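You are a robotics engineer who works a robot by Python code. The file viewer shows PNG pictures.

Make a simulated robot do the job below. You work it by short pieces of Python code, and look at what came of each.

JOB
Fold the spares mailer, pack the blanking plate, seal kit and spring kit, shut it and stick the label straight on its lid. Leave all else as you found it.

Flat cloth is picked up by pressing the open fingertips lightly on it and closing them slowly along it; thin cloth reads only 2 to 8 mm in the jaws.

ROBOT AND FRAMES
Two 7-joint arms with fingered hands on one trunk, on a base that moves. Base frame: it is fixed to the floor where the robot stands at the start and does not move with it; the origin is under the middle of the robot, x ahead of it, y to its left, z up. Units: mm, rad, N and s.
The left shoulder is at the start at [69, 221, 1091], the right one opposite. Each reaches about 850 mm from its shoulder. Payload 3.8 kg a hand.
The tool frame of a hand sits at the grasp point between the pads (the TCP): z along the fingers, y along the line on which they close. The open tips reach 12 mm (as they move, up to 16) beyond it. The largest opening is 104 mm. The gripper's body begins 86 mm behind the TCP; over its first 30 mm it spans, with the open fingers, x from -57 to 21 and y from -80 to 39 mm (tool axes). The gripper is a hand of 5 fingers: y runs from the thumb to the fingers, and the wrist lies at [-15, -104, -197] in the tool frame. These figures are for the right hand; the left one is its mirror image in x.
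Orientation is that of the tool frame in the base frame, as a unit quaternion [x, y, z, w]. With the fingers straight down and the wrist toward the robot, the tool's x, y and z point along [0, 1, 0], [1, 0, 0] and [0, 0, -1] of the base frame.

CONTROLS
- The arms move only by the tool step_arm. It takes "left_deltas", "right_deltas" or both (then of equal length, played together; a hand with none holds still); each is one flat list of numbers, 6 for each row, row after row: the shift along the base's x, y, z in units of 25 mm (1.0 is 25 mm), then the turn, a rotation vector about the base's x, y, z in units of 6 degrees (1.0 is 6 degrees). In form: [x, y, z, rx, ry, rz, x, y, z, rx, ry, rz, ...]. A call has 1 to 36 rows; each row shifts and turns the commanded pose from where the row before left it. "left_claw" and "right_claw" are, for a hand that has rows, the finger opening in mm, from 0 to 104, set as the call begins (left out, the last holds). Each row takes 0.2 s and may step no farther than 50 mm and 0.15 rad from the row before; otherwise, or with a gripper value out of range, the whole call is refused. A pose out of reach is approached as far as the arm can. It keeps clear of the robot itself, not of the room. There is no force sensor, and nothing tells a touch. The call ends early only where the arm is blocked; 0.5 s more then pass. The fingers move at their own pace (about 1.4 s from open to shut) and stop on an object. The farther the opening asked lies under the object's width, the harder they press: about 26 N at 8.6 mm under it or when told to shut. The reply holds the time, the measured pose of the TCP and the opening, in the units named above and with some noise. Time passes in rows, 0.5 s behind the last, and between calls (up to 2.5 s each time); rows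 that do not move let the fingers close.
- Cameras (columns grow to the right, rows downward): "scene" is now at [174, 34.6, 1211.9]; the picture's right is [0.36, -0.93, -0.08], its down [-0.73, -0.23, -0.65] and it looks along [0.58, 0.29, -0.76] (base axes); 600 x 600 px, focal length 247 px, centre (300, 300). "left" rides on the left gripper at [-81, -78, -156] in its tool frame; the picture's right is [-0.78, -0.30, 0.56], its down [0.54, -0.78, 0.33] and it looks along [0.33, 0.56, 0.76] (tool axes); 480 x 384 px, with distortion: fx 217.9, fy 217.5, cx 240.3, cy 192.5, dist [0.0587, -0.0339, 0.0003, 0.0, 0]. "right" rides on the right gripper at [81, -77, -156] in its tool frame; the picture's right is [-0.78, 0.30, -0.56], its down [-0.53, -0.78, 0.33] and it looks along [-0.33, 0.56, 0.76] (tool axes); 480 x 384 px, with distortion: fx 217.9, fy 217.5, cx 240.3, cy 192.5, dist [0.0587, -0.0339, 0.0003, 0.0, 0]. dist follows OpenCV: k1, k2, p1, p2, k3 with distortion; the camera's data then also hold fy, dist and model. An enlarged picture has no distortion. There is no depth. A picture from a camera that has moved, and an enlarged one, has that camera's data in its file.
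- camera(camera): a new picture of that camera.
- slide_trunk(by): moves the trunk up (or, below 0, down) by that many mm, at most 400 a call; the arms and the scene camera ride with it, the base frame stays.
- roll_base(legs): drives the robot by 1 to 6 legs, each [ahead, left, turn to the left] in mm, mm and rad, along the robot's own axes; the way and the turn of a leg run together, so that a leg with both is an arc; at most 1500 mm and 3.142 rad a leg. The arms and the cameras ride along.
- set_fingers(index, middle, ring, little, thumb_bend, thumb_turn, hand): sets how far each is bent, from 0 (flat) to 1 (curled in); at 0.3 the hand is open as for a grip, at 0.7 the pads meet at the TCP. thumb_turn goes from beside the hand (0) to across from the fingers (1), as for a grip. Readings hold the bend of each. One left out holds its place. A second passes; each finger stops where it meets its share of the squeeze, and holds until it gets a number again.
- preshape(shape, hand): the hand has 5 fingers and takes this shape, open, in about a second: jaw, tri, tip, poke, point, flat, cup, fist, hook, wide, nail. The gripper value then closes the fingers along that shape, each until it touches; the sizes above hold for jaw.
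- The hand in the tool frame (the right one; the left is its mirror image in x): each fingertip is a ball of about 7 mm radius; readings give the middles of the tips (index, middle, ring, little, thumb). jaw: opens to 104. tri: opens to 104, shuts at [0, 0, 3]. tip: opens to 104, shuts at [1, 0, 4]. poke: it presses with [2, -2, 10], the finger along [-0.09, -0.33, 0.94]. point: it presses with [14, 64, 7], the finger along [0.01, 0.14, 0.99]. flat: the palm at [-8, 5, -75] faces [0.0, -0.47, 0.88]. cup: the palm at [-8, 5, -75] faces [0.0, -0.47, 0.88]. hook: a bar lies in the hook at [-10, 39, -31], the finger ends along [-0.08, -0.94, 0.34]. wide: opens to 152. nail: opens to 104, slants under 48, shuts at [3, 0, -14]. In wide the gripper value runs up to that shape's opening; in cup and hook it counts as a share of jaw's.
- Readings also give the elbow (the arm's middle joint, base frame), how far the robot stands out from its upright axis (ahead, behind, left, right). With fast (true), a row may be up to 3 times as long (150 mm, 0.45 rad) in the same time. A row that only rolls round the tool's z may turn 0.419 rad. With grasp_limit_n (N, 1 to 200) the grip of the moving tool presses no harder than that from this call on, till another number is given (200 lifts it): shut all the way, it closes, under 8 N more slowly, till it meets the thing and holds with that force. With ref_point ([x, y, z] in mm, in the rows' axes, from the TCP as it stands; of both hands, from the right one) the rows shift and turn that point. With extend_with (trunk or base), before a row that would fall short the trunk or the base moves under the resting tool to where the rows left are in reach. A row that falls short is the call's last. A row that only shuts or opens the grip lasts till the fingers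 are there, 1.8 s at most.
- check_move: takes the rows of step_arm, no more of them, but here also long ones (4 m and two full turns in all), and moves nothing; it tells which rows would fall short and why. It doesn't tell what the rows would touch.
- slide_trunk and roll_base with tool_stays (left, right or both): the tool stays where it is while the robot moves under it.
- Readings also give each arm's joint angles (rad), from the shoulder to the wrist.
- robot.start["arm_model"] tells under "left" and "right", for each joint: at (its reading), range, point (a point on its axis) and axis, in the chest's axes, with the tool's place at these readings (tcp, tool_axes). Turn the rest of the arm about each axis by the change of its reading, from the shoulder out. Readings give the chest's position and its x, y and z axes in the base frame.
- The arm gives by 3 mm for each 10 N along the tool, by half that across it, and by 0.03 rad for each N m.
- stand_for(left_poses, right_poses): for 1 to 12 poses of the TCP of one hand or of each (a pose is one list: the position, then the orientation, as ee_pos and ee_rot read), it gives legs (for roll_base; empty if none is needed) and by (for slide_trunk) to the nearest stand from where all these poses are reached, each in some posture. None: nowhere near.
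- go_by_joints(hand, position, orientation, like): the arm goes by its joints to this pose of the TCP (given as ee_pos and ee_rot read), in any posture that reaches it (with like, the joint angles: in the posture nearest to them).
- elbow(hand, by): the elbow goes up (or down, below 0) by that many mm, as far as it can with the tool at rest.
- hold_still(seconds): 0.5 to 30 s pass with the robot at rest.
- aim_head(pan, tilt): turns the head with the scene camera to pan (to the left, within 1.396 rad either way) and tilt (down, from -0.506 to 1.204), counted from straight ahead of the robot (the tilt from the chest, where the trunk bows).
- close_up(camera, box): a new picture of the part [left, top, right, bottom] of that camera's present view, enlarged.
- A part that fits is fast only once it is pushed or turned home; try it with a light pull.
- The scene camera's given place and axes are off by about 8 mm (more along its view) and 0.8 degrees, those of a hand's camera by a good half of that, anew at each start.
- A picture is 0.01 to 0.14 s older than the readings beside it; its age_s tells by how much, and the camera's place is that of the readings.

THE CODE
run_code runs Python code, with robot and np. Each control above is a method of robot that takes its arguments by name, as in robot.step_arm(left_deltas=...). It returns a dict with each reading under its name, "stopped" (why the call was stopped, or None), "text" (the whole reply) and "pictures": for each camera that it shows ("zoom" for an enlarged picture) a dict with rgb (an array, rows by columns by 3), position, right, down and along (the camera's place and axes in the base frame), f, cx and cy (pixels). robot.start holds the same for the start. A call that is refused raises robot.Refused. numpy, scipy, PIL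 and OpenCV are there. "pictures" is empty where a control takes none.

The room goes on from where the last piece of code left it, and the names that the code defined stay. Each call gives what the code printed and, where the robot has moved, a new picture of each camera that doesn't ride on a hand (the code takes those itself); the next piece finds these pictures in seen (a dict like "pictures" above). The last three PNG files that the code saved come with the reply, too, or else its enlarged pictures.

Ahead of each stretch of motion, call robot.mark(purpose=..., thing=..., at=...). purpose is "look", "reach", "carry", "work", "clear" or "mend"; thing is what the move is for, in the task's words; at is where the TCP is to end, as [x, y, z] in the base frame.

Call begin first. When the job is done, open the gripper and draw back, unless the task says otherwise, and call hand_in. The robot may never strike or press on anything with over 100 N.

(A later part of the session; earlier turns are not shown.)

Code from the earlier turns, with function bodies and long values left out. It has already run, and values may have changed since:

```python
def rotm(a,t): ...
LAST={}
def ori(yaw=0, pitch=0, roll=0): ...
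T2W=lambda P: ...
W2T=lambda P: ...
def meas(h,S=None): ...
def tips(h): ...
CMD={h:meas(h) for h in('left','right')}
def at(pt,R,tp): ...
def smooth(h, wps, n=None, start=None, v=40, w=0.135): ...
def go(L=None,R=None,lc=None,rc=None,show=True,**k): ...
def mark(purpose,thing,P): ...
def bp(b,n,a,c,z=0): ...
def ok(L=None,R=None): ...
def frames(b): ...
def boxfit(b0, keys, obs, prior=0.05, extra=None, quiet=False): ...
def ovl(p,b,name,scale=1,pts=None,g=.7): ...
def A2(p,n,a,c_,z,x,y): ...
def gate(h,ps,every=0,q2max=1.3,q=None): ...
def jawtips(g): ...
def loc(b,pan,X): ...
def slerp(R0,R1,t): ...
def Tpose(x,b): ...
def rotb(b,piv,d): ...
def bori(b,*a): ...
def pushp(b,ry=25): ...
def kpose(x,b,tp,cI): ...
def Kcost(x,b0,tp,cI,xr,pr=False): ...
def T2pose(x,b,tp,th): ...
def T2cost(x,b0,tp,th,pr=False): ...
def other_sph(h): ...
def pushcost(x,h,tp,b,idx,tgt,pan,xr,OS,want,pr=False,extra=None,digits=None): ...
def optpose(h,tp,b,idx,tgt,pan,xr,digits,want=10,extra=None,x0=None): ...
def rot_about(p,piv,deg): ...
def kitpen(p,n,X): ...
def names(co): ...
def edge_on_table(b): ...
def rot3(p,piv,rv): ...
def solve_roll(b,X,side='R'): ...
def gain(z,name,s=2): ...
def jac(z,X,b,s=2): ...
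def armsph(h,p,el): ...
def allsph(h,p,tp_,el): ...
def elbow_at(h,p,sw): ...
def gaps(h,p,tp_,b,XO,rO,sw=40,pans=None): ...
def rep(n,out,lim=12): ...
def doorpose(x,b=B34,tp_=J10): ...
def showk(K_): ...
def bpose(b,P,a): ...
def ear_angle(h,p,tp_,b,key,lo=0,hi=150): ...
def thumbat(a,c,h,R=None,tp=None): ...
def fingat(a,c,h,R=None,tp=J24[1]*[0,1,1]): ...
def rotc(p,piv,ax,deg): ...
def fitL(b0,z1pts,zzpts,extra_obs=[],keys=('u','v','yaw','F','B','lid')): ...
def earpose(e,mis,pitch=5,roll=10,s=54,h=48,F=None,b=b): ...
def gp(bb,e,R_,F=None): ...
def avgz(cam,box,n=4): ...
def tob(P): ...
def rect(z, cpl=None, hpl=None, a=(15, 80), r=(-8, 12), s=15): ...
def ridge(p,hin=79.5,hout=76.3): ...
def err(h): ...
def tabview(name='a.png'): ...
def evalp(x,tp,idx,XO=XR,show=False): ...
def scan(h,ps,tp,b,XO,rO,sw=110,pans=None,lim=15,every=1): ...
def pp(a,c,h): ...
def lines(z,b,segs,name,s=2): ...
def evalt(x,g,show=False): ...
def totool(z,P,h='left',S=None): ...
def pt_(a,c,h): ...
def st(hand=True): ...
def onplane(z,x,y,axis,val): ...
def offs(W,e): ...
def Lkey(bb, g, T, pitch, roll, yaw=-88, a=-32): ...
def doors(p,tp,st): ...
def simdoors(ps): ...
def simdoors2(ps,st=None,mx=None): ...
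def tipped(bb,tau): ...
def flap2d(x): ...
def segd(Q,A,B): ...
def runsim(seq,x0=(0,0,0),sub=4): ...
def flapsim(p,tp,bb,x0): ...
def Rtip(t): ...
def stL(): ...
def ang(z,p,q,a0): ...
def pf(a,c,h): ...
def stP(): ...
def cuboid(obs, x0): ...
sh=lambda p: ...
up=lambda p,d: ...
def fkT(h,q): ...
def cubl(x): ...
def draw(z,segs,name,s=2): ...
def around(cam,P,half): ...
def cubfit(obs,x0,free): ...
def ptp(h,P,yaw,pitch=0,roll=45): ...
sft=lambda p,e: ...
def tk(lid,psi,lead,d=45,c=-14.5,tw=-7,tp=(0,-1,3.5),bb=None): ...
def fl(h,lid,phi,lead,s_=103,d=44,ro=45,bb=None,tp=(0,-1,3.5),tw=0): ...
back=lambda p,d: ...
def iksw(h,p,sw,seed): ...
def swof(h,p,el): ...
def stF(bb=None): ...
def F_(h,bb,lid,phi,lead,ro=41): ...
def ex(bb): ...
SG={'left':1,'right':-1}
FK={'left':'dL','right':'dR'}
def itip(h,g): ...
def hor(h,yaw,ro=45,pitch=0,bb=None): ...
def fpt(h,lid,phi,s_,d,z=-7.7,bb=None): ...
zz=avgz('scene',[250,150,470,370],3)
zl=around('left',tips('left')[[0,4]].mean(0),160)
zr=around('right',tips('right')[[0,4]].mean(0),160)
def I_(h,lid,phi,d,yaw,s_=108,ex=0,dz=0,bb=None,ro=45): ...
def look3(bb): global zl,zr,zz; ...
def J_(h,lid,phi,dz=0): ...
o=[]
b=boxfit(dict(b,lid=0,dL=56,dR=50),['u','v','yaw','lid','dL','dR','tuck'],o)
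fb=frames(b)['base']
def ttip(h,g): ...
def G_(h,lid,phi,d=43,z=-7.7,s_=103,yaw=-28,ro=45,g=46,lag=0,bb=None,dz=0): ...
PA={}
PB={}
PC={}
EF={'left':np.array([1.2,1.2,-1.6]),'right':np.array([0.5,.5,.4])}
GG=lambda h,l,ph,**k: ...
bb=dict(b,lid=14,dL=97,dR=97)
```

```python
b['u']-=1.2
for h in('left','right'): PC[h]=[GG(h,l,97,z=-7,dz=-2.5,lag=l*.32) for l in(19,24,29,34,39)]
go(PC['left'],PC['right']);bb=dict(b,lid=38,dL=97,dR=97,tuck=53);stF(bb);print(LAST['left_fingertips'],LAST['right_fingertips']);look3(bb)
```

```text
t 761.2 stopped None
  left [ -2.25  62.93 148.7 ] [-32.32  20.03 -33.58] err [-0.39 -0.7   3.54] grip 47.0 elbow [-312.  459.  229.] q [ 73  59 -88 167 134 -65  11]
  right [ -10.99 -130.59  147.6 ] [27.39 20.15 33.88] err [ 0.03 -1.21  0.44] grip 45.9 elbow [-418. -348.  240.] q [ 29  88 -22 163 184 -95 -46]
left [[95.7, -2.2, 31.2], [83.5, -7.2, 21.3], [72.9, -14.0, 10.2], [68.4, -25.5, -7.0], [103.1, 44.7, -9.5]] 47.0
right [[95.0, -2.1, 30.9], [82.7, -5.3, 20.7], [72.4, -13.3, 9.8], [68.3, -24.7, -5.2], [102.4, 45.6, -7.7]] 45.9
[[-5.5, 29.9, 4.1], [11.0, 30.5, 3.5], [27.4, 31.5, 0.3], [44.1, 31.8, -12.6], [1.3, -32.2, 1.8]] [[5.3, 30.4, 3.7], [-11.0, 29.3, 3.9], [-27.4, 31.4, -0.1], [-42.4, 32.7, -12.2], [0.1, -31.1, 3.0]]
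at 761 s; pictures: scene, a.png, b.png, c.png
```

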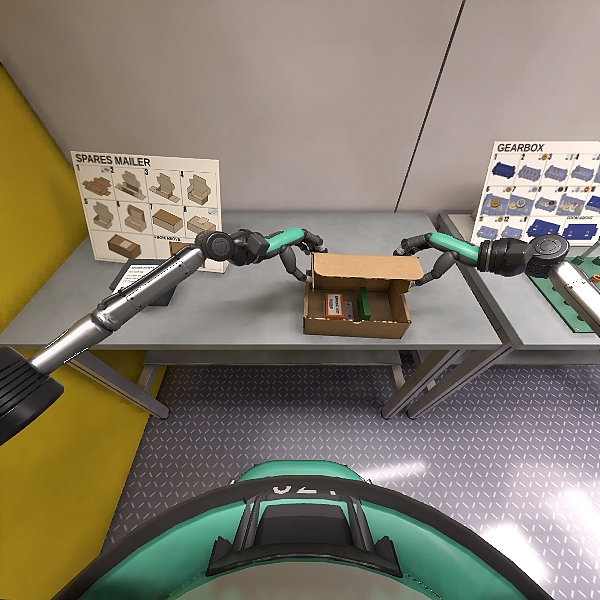

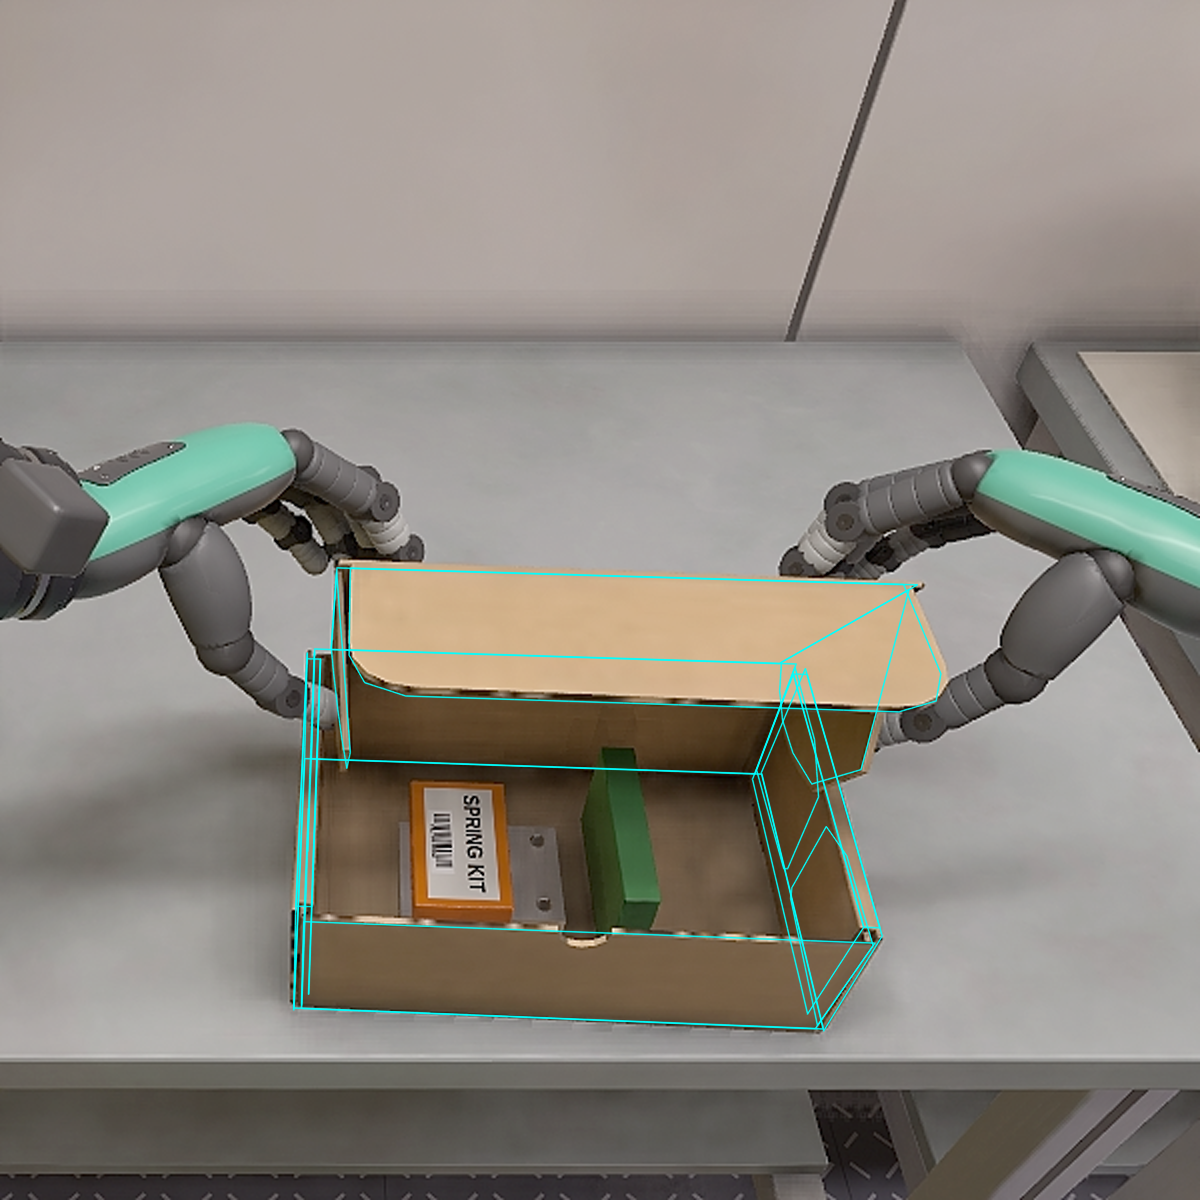

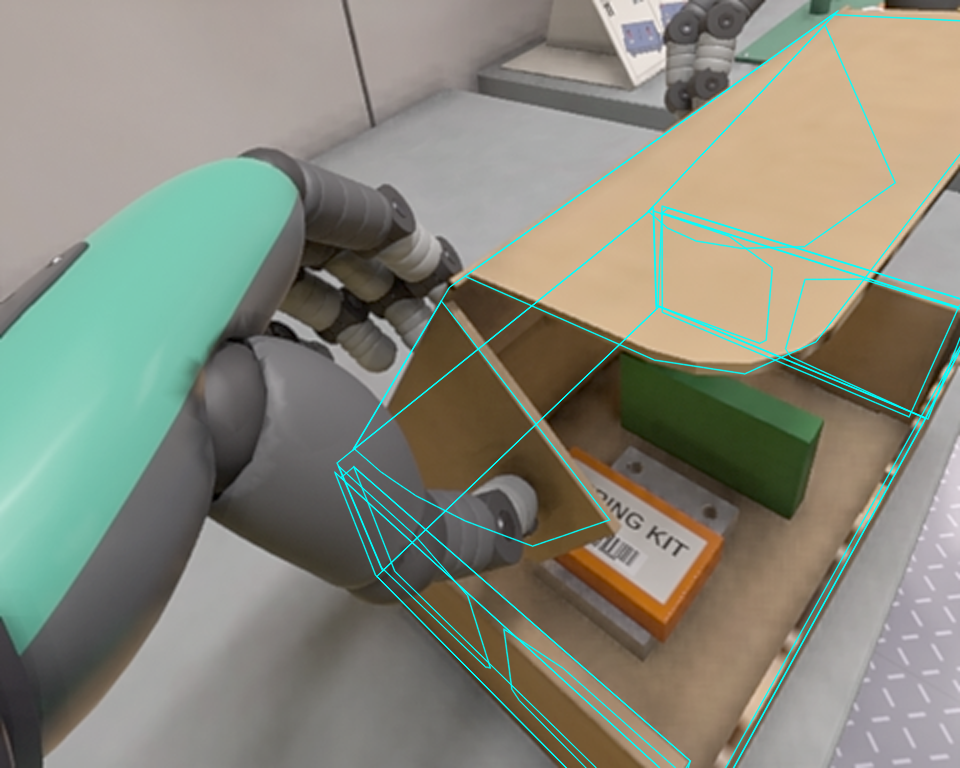

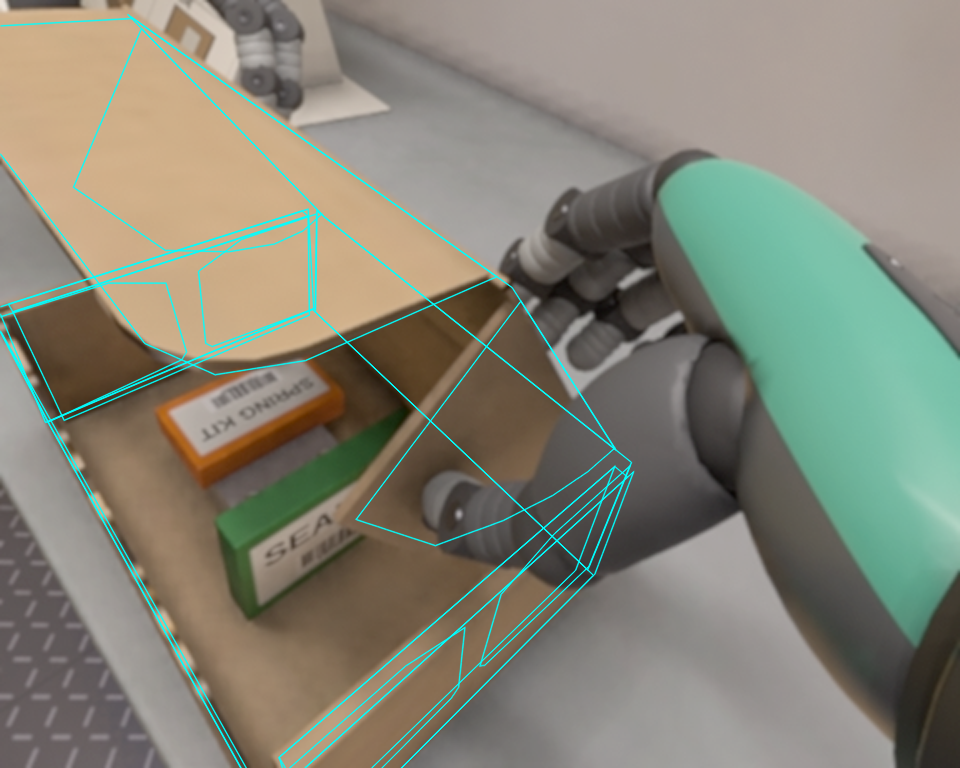

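```python
for h in('left','right'): PC[h]=[GG(h,l,96,z=-7,dz=-2.5,lag=l*.32) for l in(44,49,54,58)]
go(PC['left'],PC['right']);bb=dict(b,lid=58,dL=95,dR=95,tuck=53);stF(bb);print(tob(tips('left')).round(1).tolist(),tob(tips('right')).round(1).tolist());look3(bb)
```

```text
t 762.5 stopped None
  left [-20.5   65.18 118.5 ] [-35.84  31.25 -26.03] err [-0.89  0.    2.65] grip 46.3 elbow [-347.  473.  212.] q [ 58  65 -89 176 130 -40 -11]
  right [ -30.06 -129.76  118.6 ] [30.62 31.34 26.1 ] err [-1.21 -0.41  0.75] grip 46.2 elbow [-462. -337.  214.] q [  6  82  -9 170 192 -82 -80]
left [[90.5, -3.8, 30.7], [77.6, -5.8, 19.5], [66.5, -10.9, 8.1], [60.8, -21.2, -9.4], [103.8, 44.3, -7.0]] 46.3
right [[91.0, -2.7, 30.7], [78.6, -4.1, 20.2], [67.6, -10.5, 8.9], [62.5, -20.8, -6.6], [104.6, 45.0, -6.0]] 46.2
[[9.5, 77.2, 132.7], [20.5, 88.6, 126.0], [32.0, 100.3, 122.8], [41.7, 118.7, 126.6], [-31.1, 110.6, 98.7]] [[8.4, -77.2, 132.1], [18.8, -87.8, 125.2], [30.9, -99.6, 123.2], [40.2, -115.9, 127.5], [-32.1, -109.6, 98.7]]
at 762 s; pictures: scene, a.png, b.png, c.png
```

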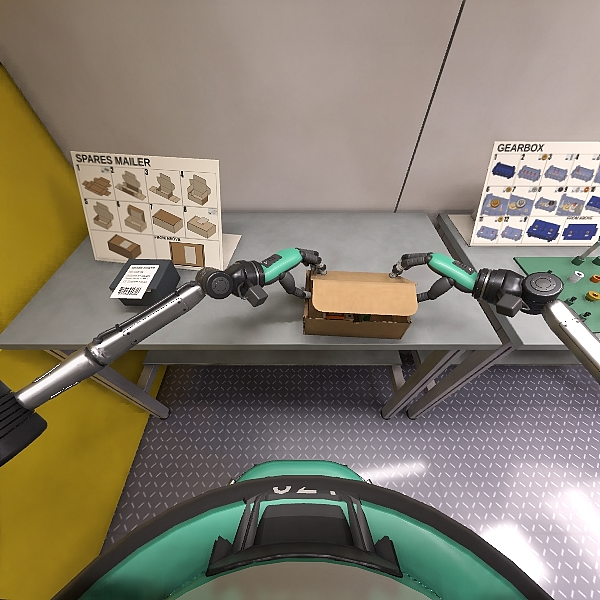

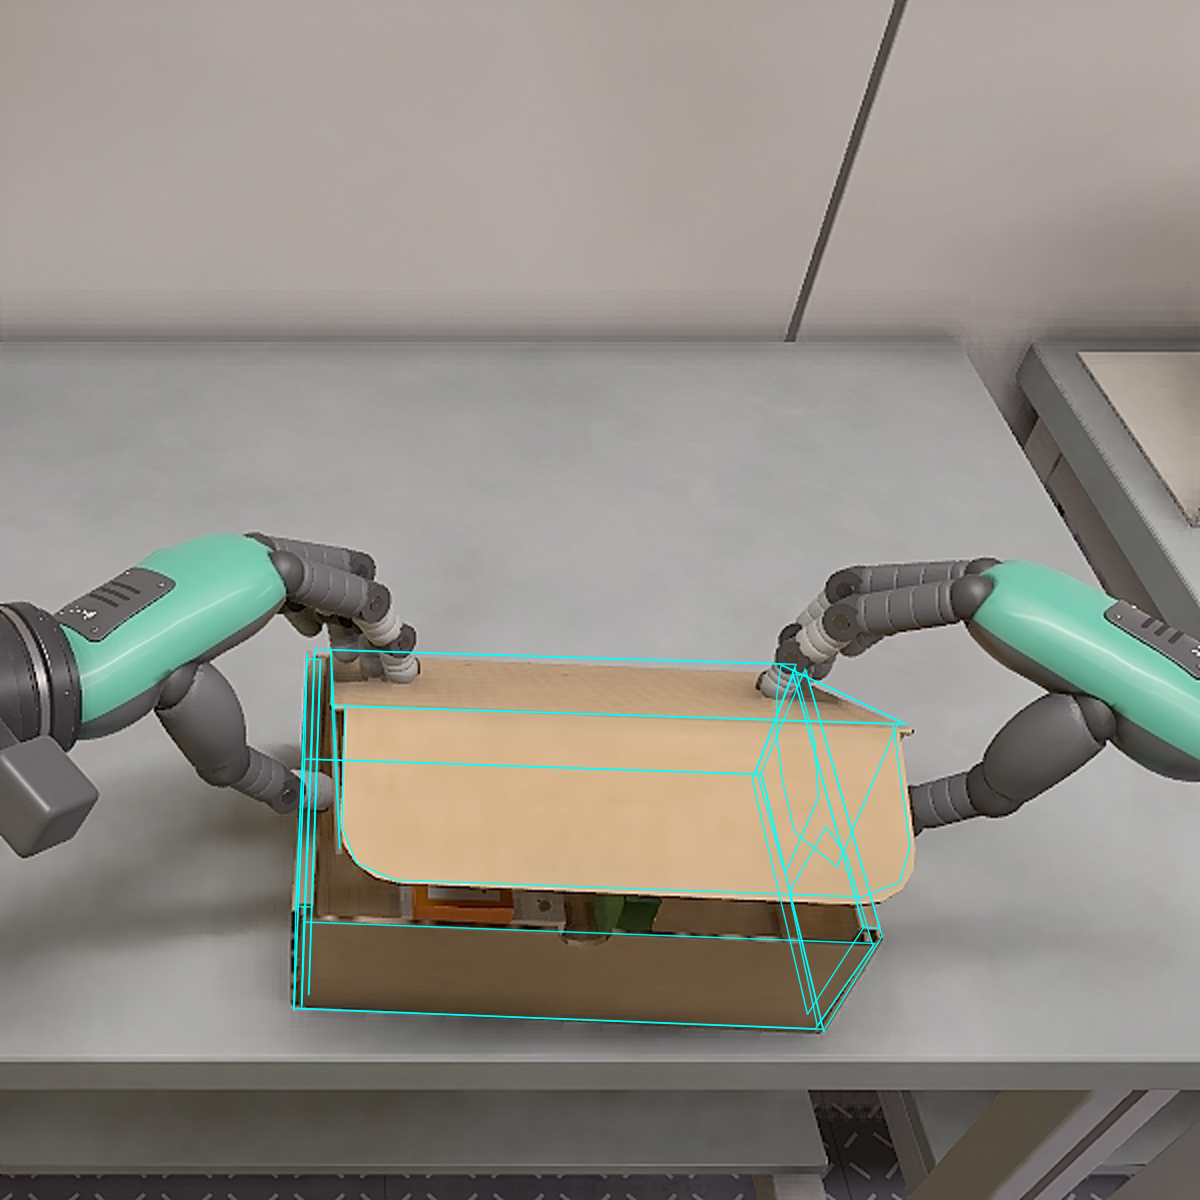

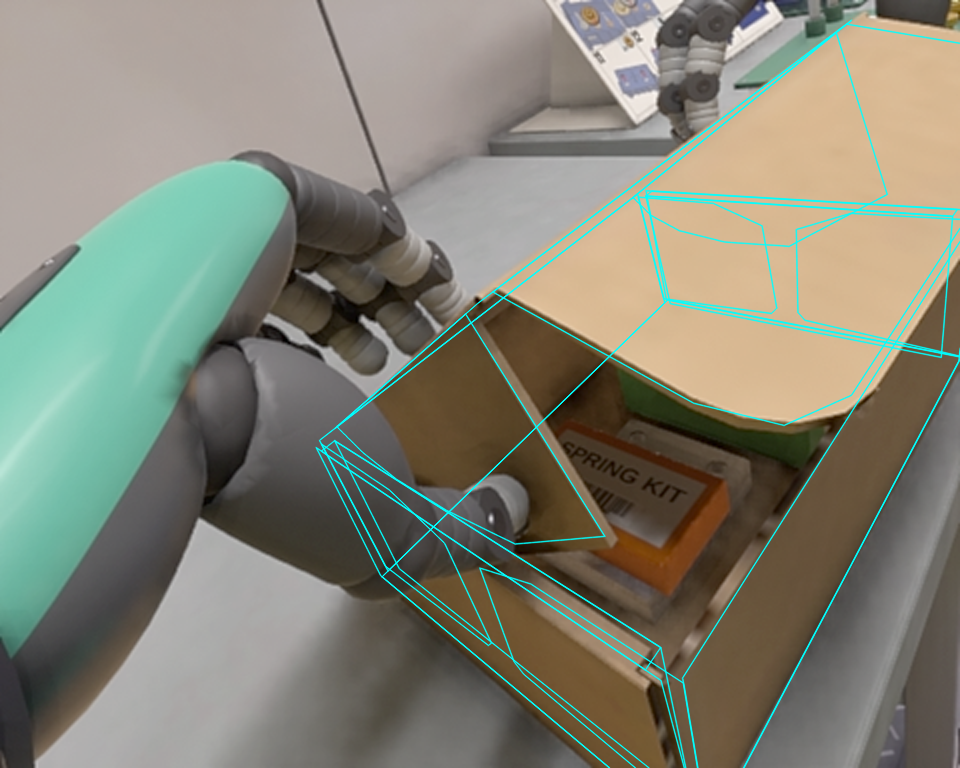

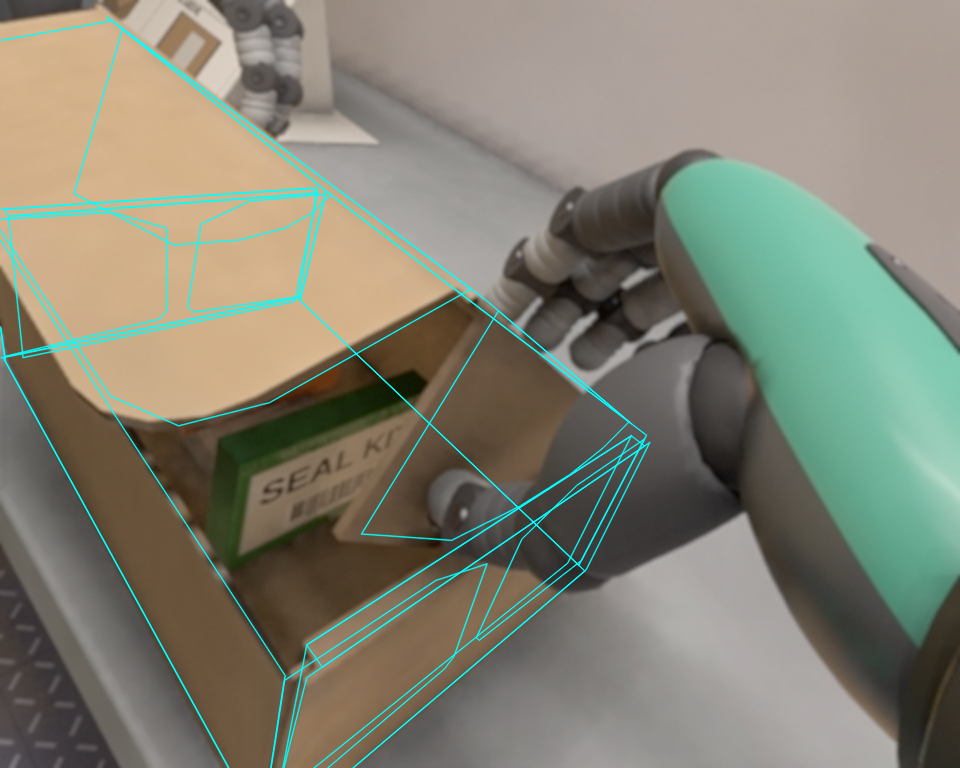

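```python
o=[]
A2(zz,'lid',299,107.5,0,334,710);A2(zz,'lid',299,-107.5,0,911,733)
A2(zz,'oL',-77,119,-1.3,294,1009);A2(zz,'oR',-77,-119,-1.3,822,1031);A2(zz,'oL',-77,194.5,0,293,914);A2(zz,'oR',-77,-194.5,0,880,938);A2(zz,'tuck',368,83,0,398,883);A2(zz,'tuck',368,-83,0,864,903)
A2(zl,'lid',299,107.5,0,477,300);A2(zl,'dL',268,173.5,0,612,547);A2(zl,'oL',-77,194.5,0,650,690);A2(zl,'F',-151,115.5,0,673,680)
A2(zr,'lid',299,-107.5,0,474,298);A2(zr,'dR',268,-173.5,0,338,541);A2(zr,'oR',-77,-194.5,0,296,686);A2(zr,'F',-151,-115.5,0,276,676)
b=boxfit(dict(b,lid=57,dL=95,dR=95,tuck=53,B=89),['u','v','yaw','B','F','lid','dL','dR','tuck'],o);fb=frames(b)['base'];Mi=np.linalg.inv(fb);ovl(zl,b,'b.png',2);ovl(zr,b,'c.png',2)
print(loc(b,'lid',tips('left')[:2]),loc(b,'lid',tips('right')[:2]))
FT=np.array([-3,28,3.8]);TT=np.array([0,-28.6,3.]);CP=25
def T_(lid,pitch,sf=130,n=8.0,bb=None,c=CP):
    bb=dict(bb or b,lid=lid);return at(bp(bb,'lid',151+sf,c,-n),bori(bb,0,pitch,0),FT)
def thumb_on(p,lid,bb=None):
    th=p[0]+p[1]@TT
    for ps in np.arange(40,130,.5):
        X=loc(dict(bb or b,lid=lid,tuck=ps),'tuck',th)[0]
        if X[2]<=-8.4: return ps,round(X[0]-299,1),tob(th)[0].round()
for l,pt in[(b['lid'],-2),(b['lid'],10),(b['lid'],25),(b['lid'],40),(b['lid']+5,45),(b['lid']+10,50)]: print(round(l),pt,thumb_on(T_(l,pt),l))
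cr=CMD['right'];p1=T_(b['lid'],-3)
R=smooth('right',[(cr[0]+[3,-16,16],cr[1]),(cr[0]+[-5,-18,62],slerp(cr[1],p1[1],.25)),(p1[0]+[0,-55,55],slerp(cr[1],p1[1],.75)),up(p1,22),p1],v=26)
qr,_=gate('right',R,2,q2max=1.45);n_,XL,rL=allsph('left',meas('left'),np.array(LAST['left_fingertips'])*[-1,1,1],W2T(LAST['left_elbow']))
scan('right',R,jawtips(42),b,XL,rL,sw=45,lim=15)
R2=smooth('right',[T_(b['lid'],20),T_(b['lid'],40),T_(b['lid']+10,50),T_(b['lid']+10,22),T_(90,22)],start=R[-1]);gate('right',R2,3,q=qr)
```

```text
{'u': -17.2, 'v': -33.2, 'yaw': -3.2, 'B': 90.4, 'F': 87.1, 'lid': 53.3, 'dL': 93.3, 'dR': 94.5, 'tuck': 52.1}
res [2.1 0.4 2.7 2.6 0.8 1.2 3.3 1.  3.  0.6 4.7 1.1 3.2 1.1 3.4 0.2]
[[237.66  77.31  -7.89]
 [224.96  88.76  -8.96]] [[236.63 -77.11  -7.91]
 [224.11 -87.58  -8.61]]
53 -2 (np.float64(52.0), np.float64(36.3), array([-81.,  28., 161.]))
53 10 (np.float64(69.0), np.float64(38.0), array([-81.,  28., 149.]))
53 25 (np.float64(88.0), np.float64(41.6), array([-76.,  28., 135.]))
53 40 (np.float64(105.0), np.float64(46.2), array([-68.,  28., 123.]))
58 45 (np.float64(105.0), np.float64(46.2), array([-72.,  28., 110.]))
63 50 (np.float64(105.0), np.float64(46.2), array([-75.,  28.,  97.]))
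   0 [  8.  85.  -7. 169. 193. -86. -78.] elbow [-456. -344.  223.] wd [456.]
   2 [  6. 115. -12. 196. 165. -66. -19.] elbow [-462. -392.  295.] wd [397.]
   4 [ 25. 125. -27. 218. 117. -80.  49.] elbow [-446. -402.  326.] wd [341.]
   6 [  59.   99.  -52.  229.   84. -133.   83.] elbow [-382. -363.  283.] wd [313.]
   8 [  79.   71.  -76.  221.   62. -168.   99.] elbow [-318. -303.  261.] wd [334.]
   10 [  79.   63.  -88.  213.   51. -173.  105.] elbow [-310. -281.  248.] wd [354.]
right end q [  79.   63.  -88.  213.   51. -173.  105.] bad []
0 [  -2. -113.  133.] [31. 31. 26.] 456.0 {'lid': ('indextip', 13.3), 'dR': ('thumbtip', 10.5)}
1 [  -5. -114.  157.] [27. 26. 24.] 425.0 {'lid': ('thumbtip', 10.8), 'dR': ('thumbtip', 10.1)}
2 [ -10. -115.  178.] [23. 21. 21.] 397.0 {'lid': ('thumbtip', 11.3), 'dR': ('thumbtip', 11.3)}
3 [ -18. -107.  192.] [20. 17. 19.] 370.0 {'lid': ('thumbtip', 11.9), 'tuck': ('thumbtip', 14.6)}
4 [-29. -87. 204.] [16. 13. 16.] 341.0 {}
5 [-41. -61. 213.] [12.  9. 13.] 320.0 {}
6 [-48. -35. 218.] [ 8.  5. 10.] 313.0 {}
7 [-50. -12. 216.] [4. 2. 6.] 319.0 {}
8 [-52.  14. 204.] [ 1. -0.  3.] 334.0 {}
9 [-52.  28. 187.] [-3. -3.  0.] 350.0 {}
10 [-52.  28. 164.] [-3. -3.  0.] 354.0 {'lid': ('middletip', -0.7), 'tuck': ('thumbtip', 1.5)}
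   0 [  75.   68.  -92.  220.   37. -166.  110.] elbow [-322. -291.  244.] wd [335.]
   3 [  62.   78. -109.  232.  -17. -148.  128.] elbow [-359. -313.  234.] wd [304.]
   6 [  48.   80. -128.  221.  -83. -136.  157.] elbow [-391. -316.  217.] wd [333.]
   9 [  53.   80. -117.  231.  -41. -142.  138.] elbow [-378. -316.  225.] wd [307.]
   12 [  49.   78. -117.  225.  -30. -140.  138.] elbow [-386. -314.  218.] wd [322.]
right end q [  49.   78. -117.  225.  -30. -140.  138.] bad []
at 762 s; pictures: b.png, c.png
```

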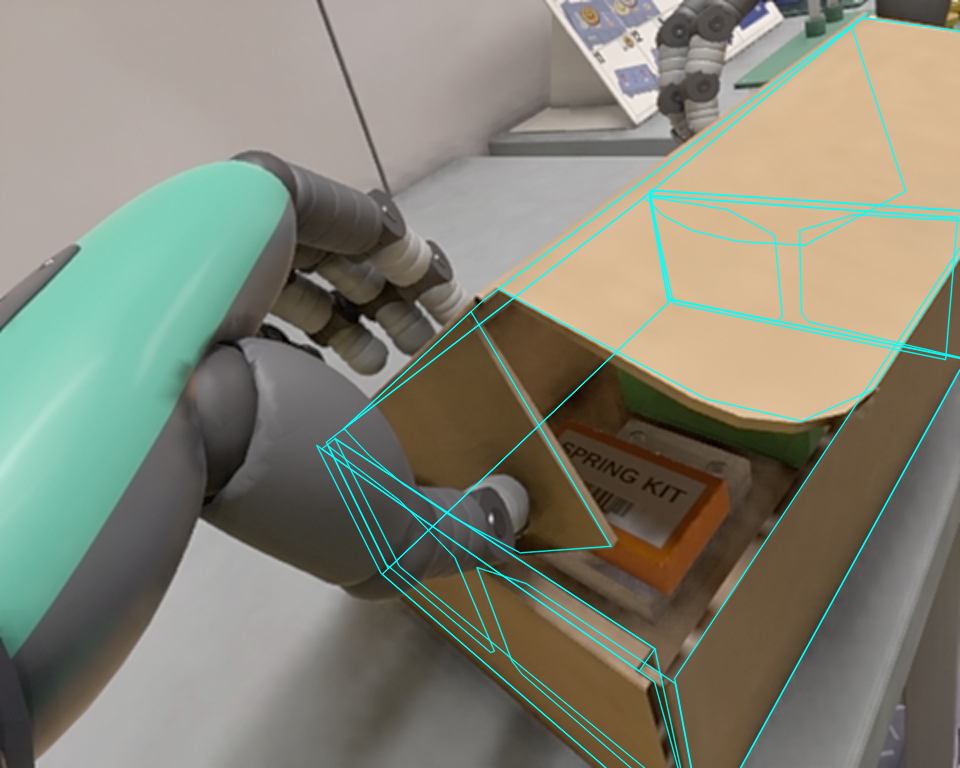

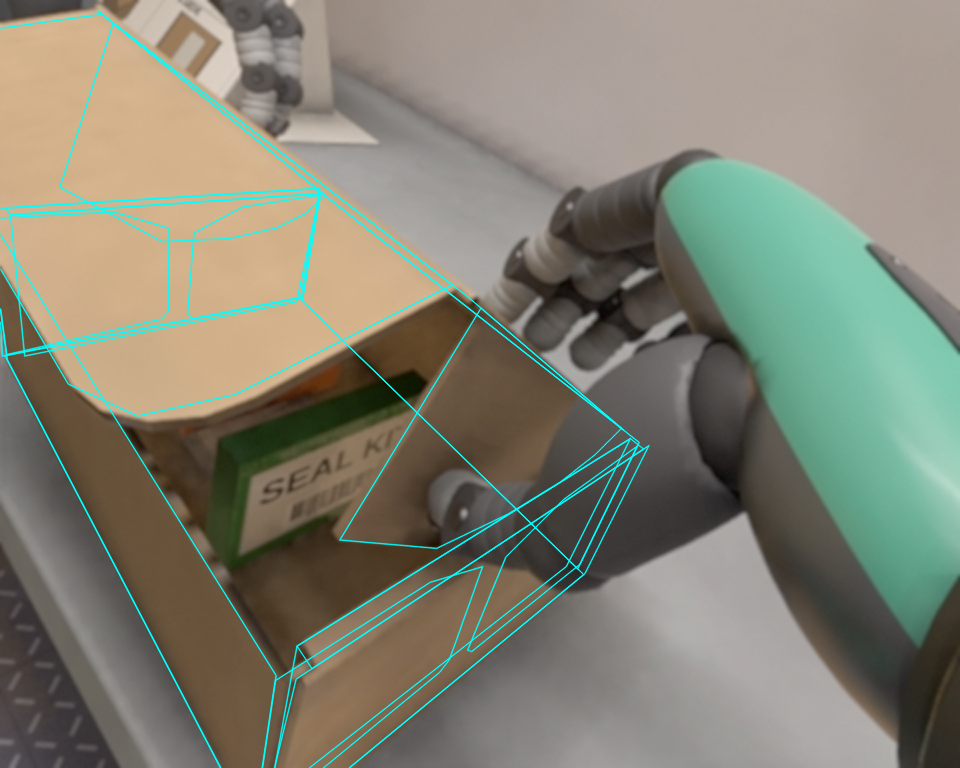

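```python
p1=up(T_(b['lid'],-4),2.0)
R=smooth('right',[(cr[0]+[3,-20,16],cr[1]),(cr[0]+[-5,-24,66],slerp(cr[1],p1[1],.25)),(p1[0]+[0,-55,56],slerp(cr[1],p1[1],.75)),up(p1,22),p1],v=26,n=12)
mark('reach','tuck flap of the mailer',p1[0]);go(R=R,rc=42)
print(loc(b,'lid',tips('right')).round(1).tolist(),loc(b,'tuck',tips('right')[4]).round(1),LAST['right_fingertips'])
def look2(bb):
    global zz,zl,zr
    zz=avgz('scene',[270,210,450,390],3);ovl(zz,bb,'a.png',2)
    zl=around('left',bp(bb,'base',-50,30,100),150);ovl(zl,bb,'b.png',2)
    zr=around('right',bp(bb,'base',-70,50,100),150);ovl(zr,bb,'c.png',2)
look2(b)
```

```text
t 765.4 stopped None
  left [-20.47  65.27 118.6 ] [-35.65  31.15 -26.18] err [-0.86  0.1   2.75] grip 45.5 elbow [-346.  475.  214.] q [ 58  65 -89 176 130 -41 -10]
  right [-69.4   -1.89 166.7 ] [-3.47 -3.76  0.02] err [-1.56  0.37 -0.95] grip 40.4 elbow [-307. -280.  247.] q [  80   63  -86  213   53 -174  105]
[[283.0, 33.9, -8.7], [282.9, 16.9, -7.5], [284.4, 1.6, -11.7], [288.9, -14.5, -23.4], [331.6, 28.5, 21.8]] [[336.3  28.5 -12.3]] [[5.7, 28.3, 3.2], [-11.3, 27.8, 4.2], [-26.6, 28.8, -0.1], [-42.6, 31.4, -12.4], [0.1, -29.1, 2.8]]
at 765 s; pictures: scene, a.png, b.png, c.png
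```

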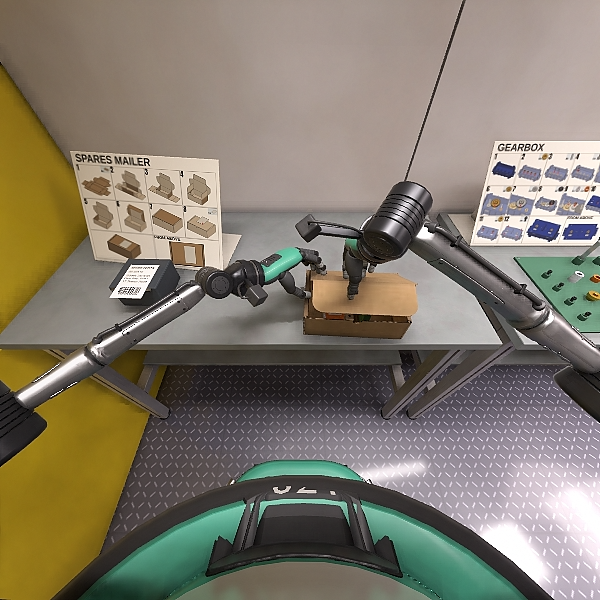

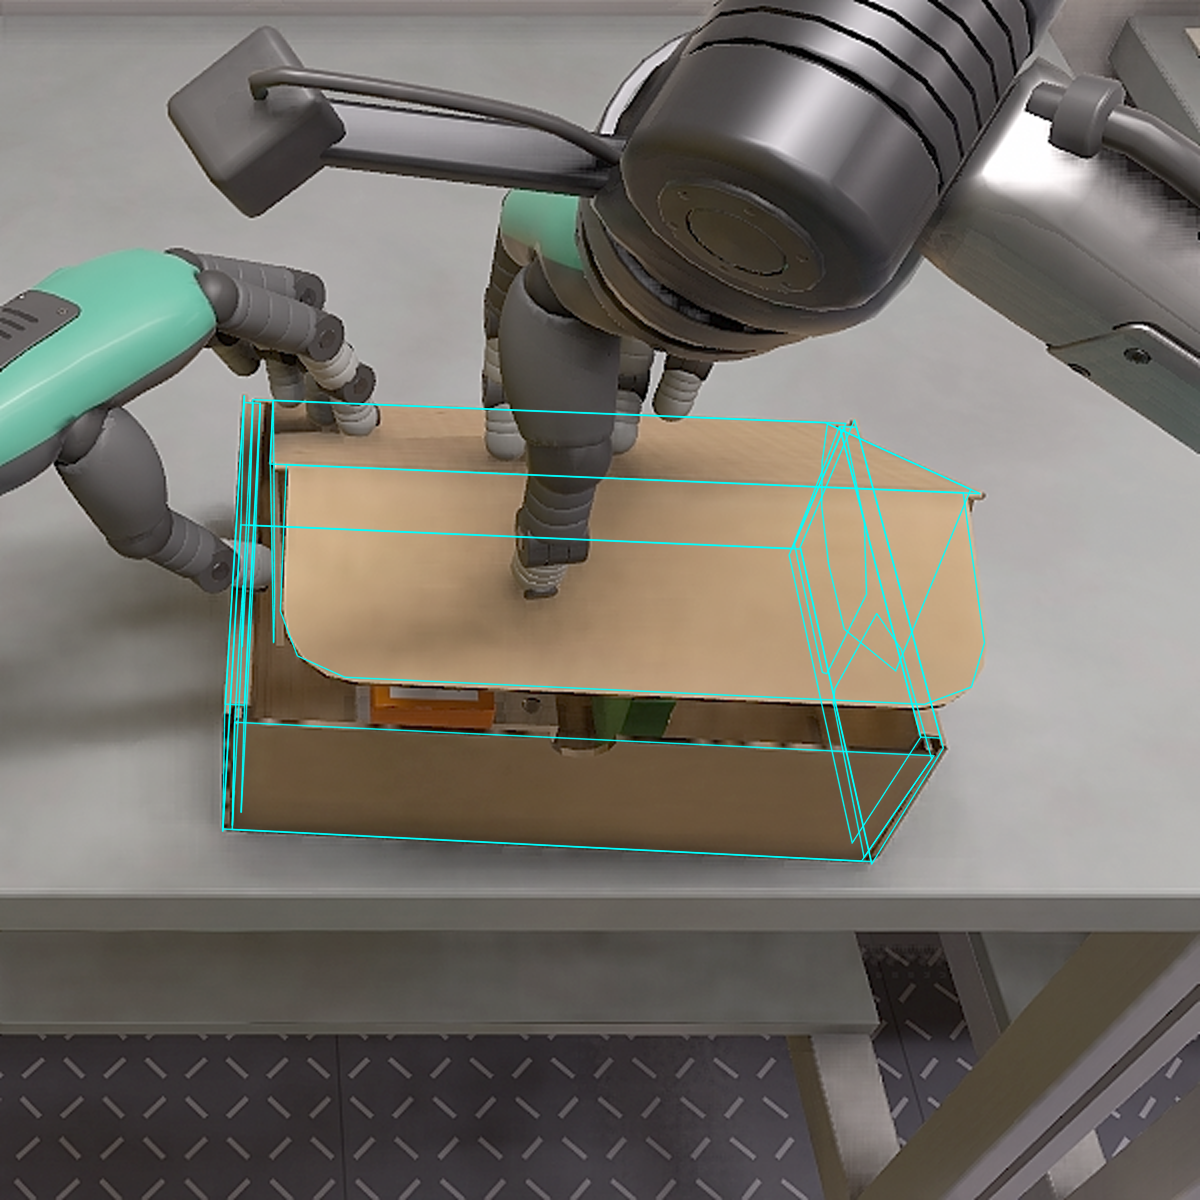

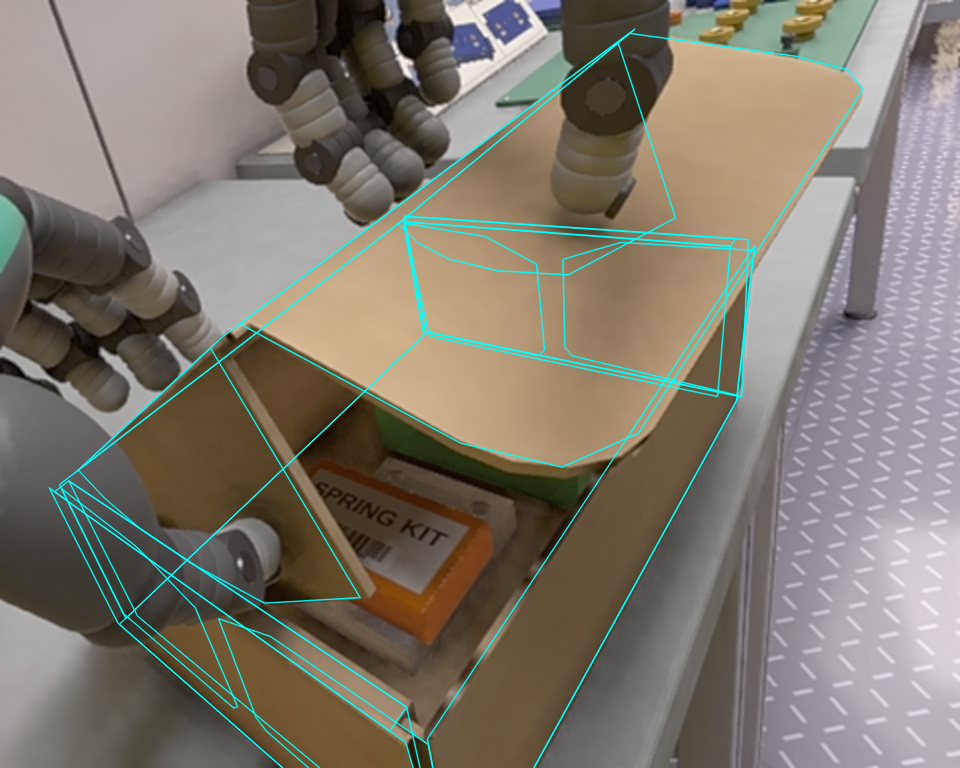

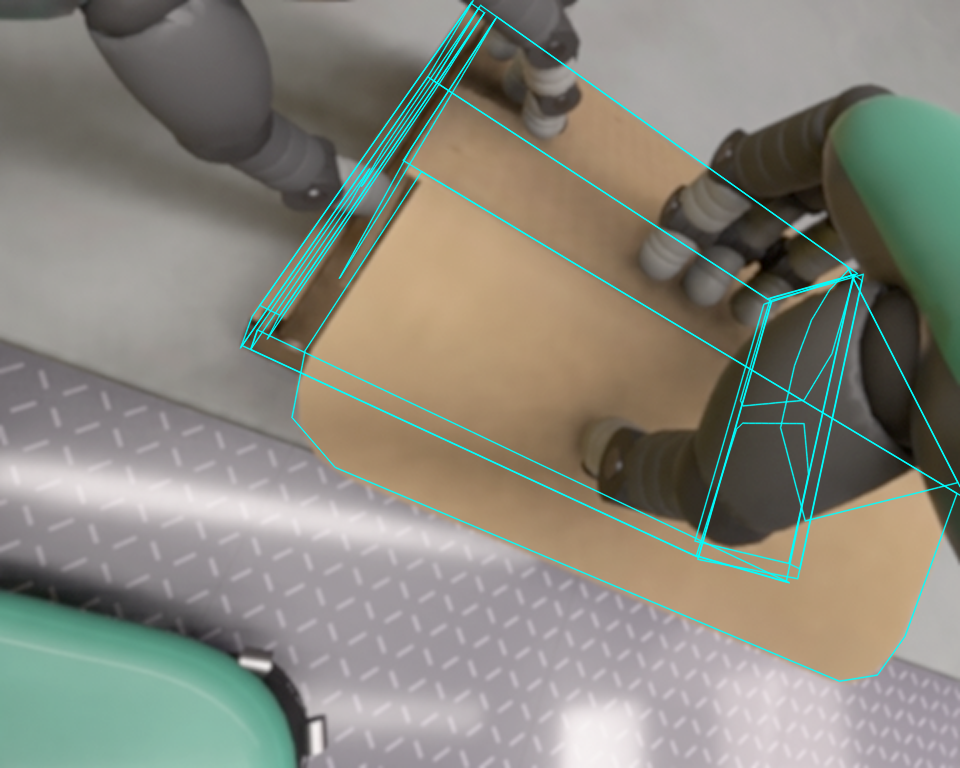

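```python
cl=CMD['left'];ps=sft(at(bp(b,'base',87.5,78,56),hor('left',-35),itip('left',100)),[1,1,-2])
L=smooth('left',[(cl[0]+[6,22,12],cl[1]),(cl[0]+[45,52,5],slerp(cl[1],ps[1],.4)),(ps[0]+[12,14,30],slerp(cl[1],ps[1],.9)),(ps[0]+[8,3,4],ps[1]),ps],v=24)
gate('left',L,2);n_,XR,rR=allsph('right',meas('right'),jawtips(42),W2T(LAST['right_elbow']))
scan('left',L,lambda i:jawtips(min(100,46+15*(i+1))),dict(b,dL=88),XR,rR,sw=45,lim=14);ok(L)
```

```text
0 [ 60.  69. -87. 176. 141. -42. -18.] elbow [-350.  484.  223.] wd [442.]
   2 [ 73.  65. -86. 154. 167. -65. -29.] elbow [-321.  474.  238.] wd [488.]
   4 [ 88.  48. -90. 120. 176. -88. -29.] elbow [-280.  431.  249.] wd [545.]
   6 [  96.   30.  -94.   85.  180. -102.  -34.] elbow [-254.  377.  258.] wd [589.]
   7 [  94.   28.  -95.   85.  180. -102.  -34.] elbow [-257.  374.  252.] wd [589.]
left end q [  94.   28.  -95.   85.  180. -102.  -34.] bad []
0 [ -4. 117. 126.] [-36.  31. -26.] 442.0 {}
1 [  7. 134. 125.] [-36.  27. -29.] 458.0 {}
2 [ 26. 149. 122.] [-35.  22. -32.] 488.0 {}
3 [ 39. 152. 116.] [-36.  16. -36.] 515.0 {}
4 [ 50. 144. 103.] [-36.  10. -39.] 545.0 {}
5 [ 56. 134.  86.] [-37.   4. -42.] 573.0 {}
6 [ 56. 125.  66.] [-38.   1. -44.] 589.0 {}
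7 [ 45. 117.  52.] [-38.  -0. -45.] 589.0 {'B': ('indextip', 4.4)}
check 8 rows: every row is in reach
left fingertips at the last pose, as now bent (base frame): [[698.0, 34.0, 905.0], [702.0, 46.0, 893.0], [707.0, 59.0, 885.0], [715.0, 77.0, 882.0], [642.0, 59.0, 902.0]]
at 765 s; pictures: scene
```

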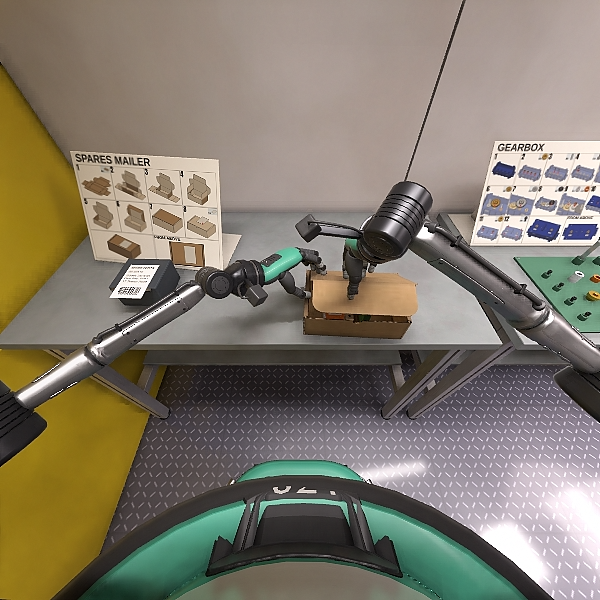

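```python
mark('reach','back wall of the mailer',ps[0]);go(L,lc=100,show=False);print(tob(tips('left')).round(1).tolist())
ET=np.array([1.5,-.3,1.0])
R=smooth('right',[sft(T_(b['lid'],10),ET),sft(T_(b['lid'],32),ET+[1,0,0])],w=.09)
mark('work','tuck flap of the mailer',T_(b['lid'],40)[0]);go(R=R)
print(loc(b,'lid',tips('right')).round(1).tolist(),LAST['right_fingertips'],tob(tips('left'))[0]);look2(dict(b,tuck=96,dL=88,dR=88))
```

```text
[[83.5, 79.7, 53.7], [95.4, 86.5, 43.2], [103.6, 99.3, 32.6], [112.0, 119.0, 35.4], [-1.8, 148.2, 51.6]]
t 770.0 stopped None
  left [34.77 79.   55.1 ] [-38.35   0.09 -44.84] err [ 0.03 -2.06  1.69] grip 99.1 elbow [-260.  370.  251.] q [  92   28  -91   86  175 -103  -32]
  right [-66.65  -1.88 150.5 ] [-3.11 31.97 -0.3 ] err [-3.21  0.78  1.21] grip 42.3 elbow [-366. -318.  231.] q [  58   79 -115  231  -35 -143  134]
[[283.3, 34.2, -9.8], [282.6, 16.8, -9.2], [286.3, 1.9, -11.6], [296.8, -14.0, -18.6], [305.2, 28.3, 44.1]] [[5.7, 28.3, 3.2], [-11.7, 28.0, 4.2], [-26.6, 28.8, -0.1], [-42.6, 31.4, -12.4], [-0.1, -29.9, 2.9]] [85.01 78.55 55.22]
at 770 s; pictures: scene, a.png, b.png, c.png
```

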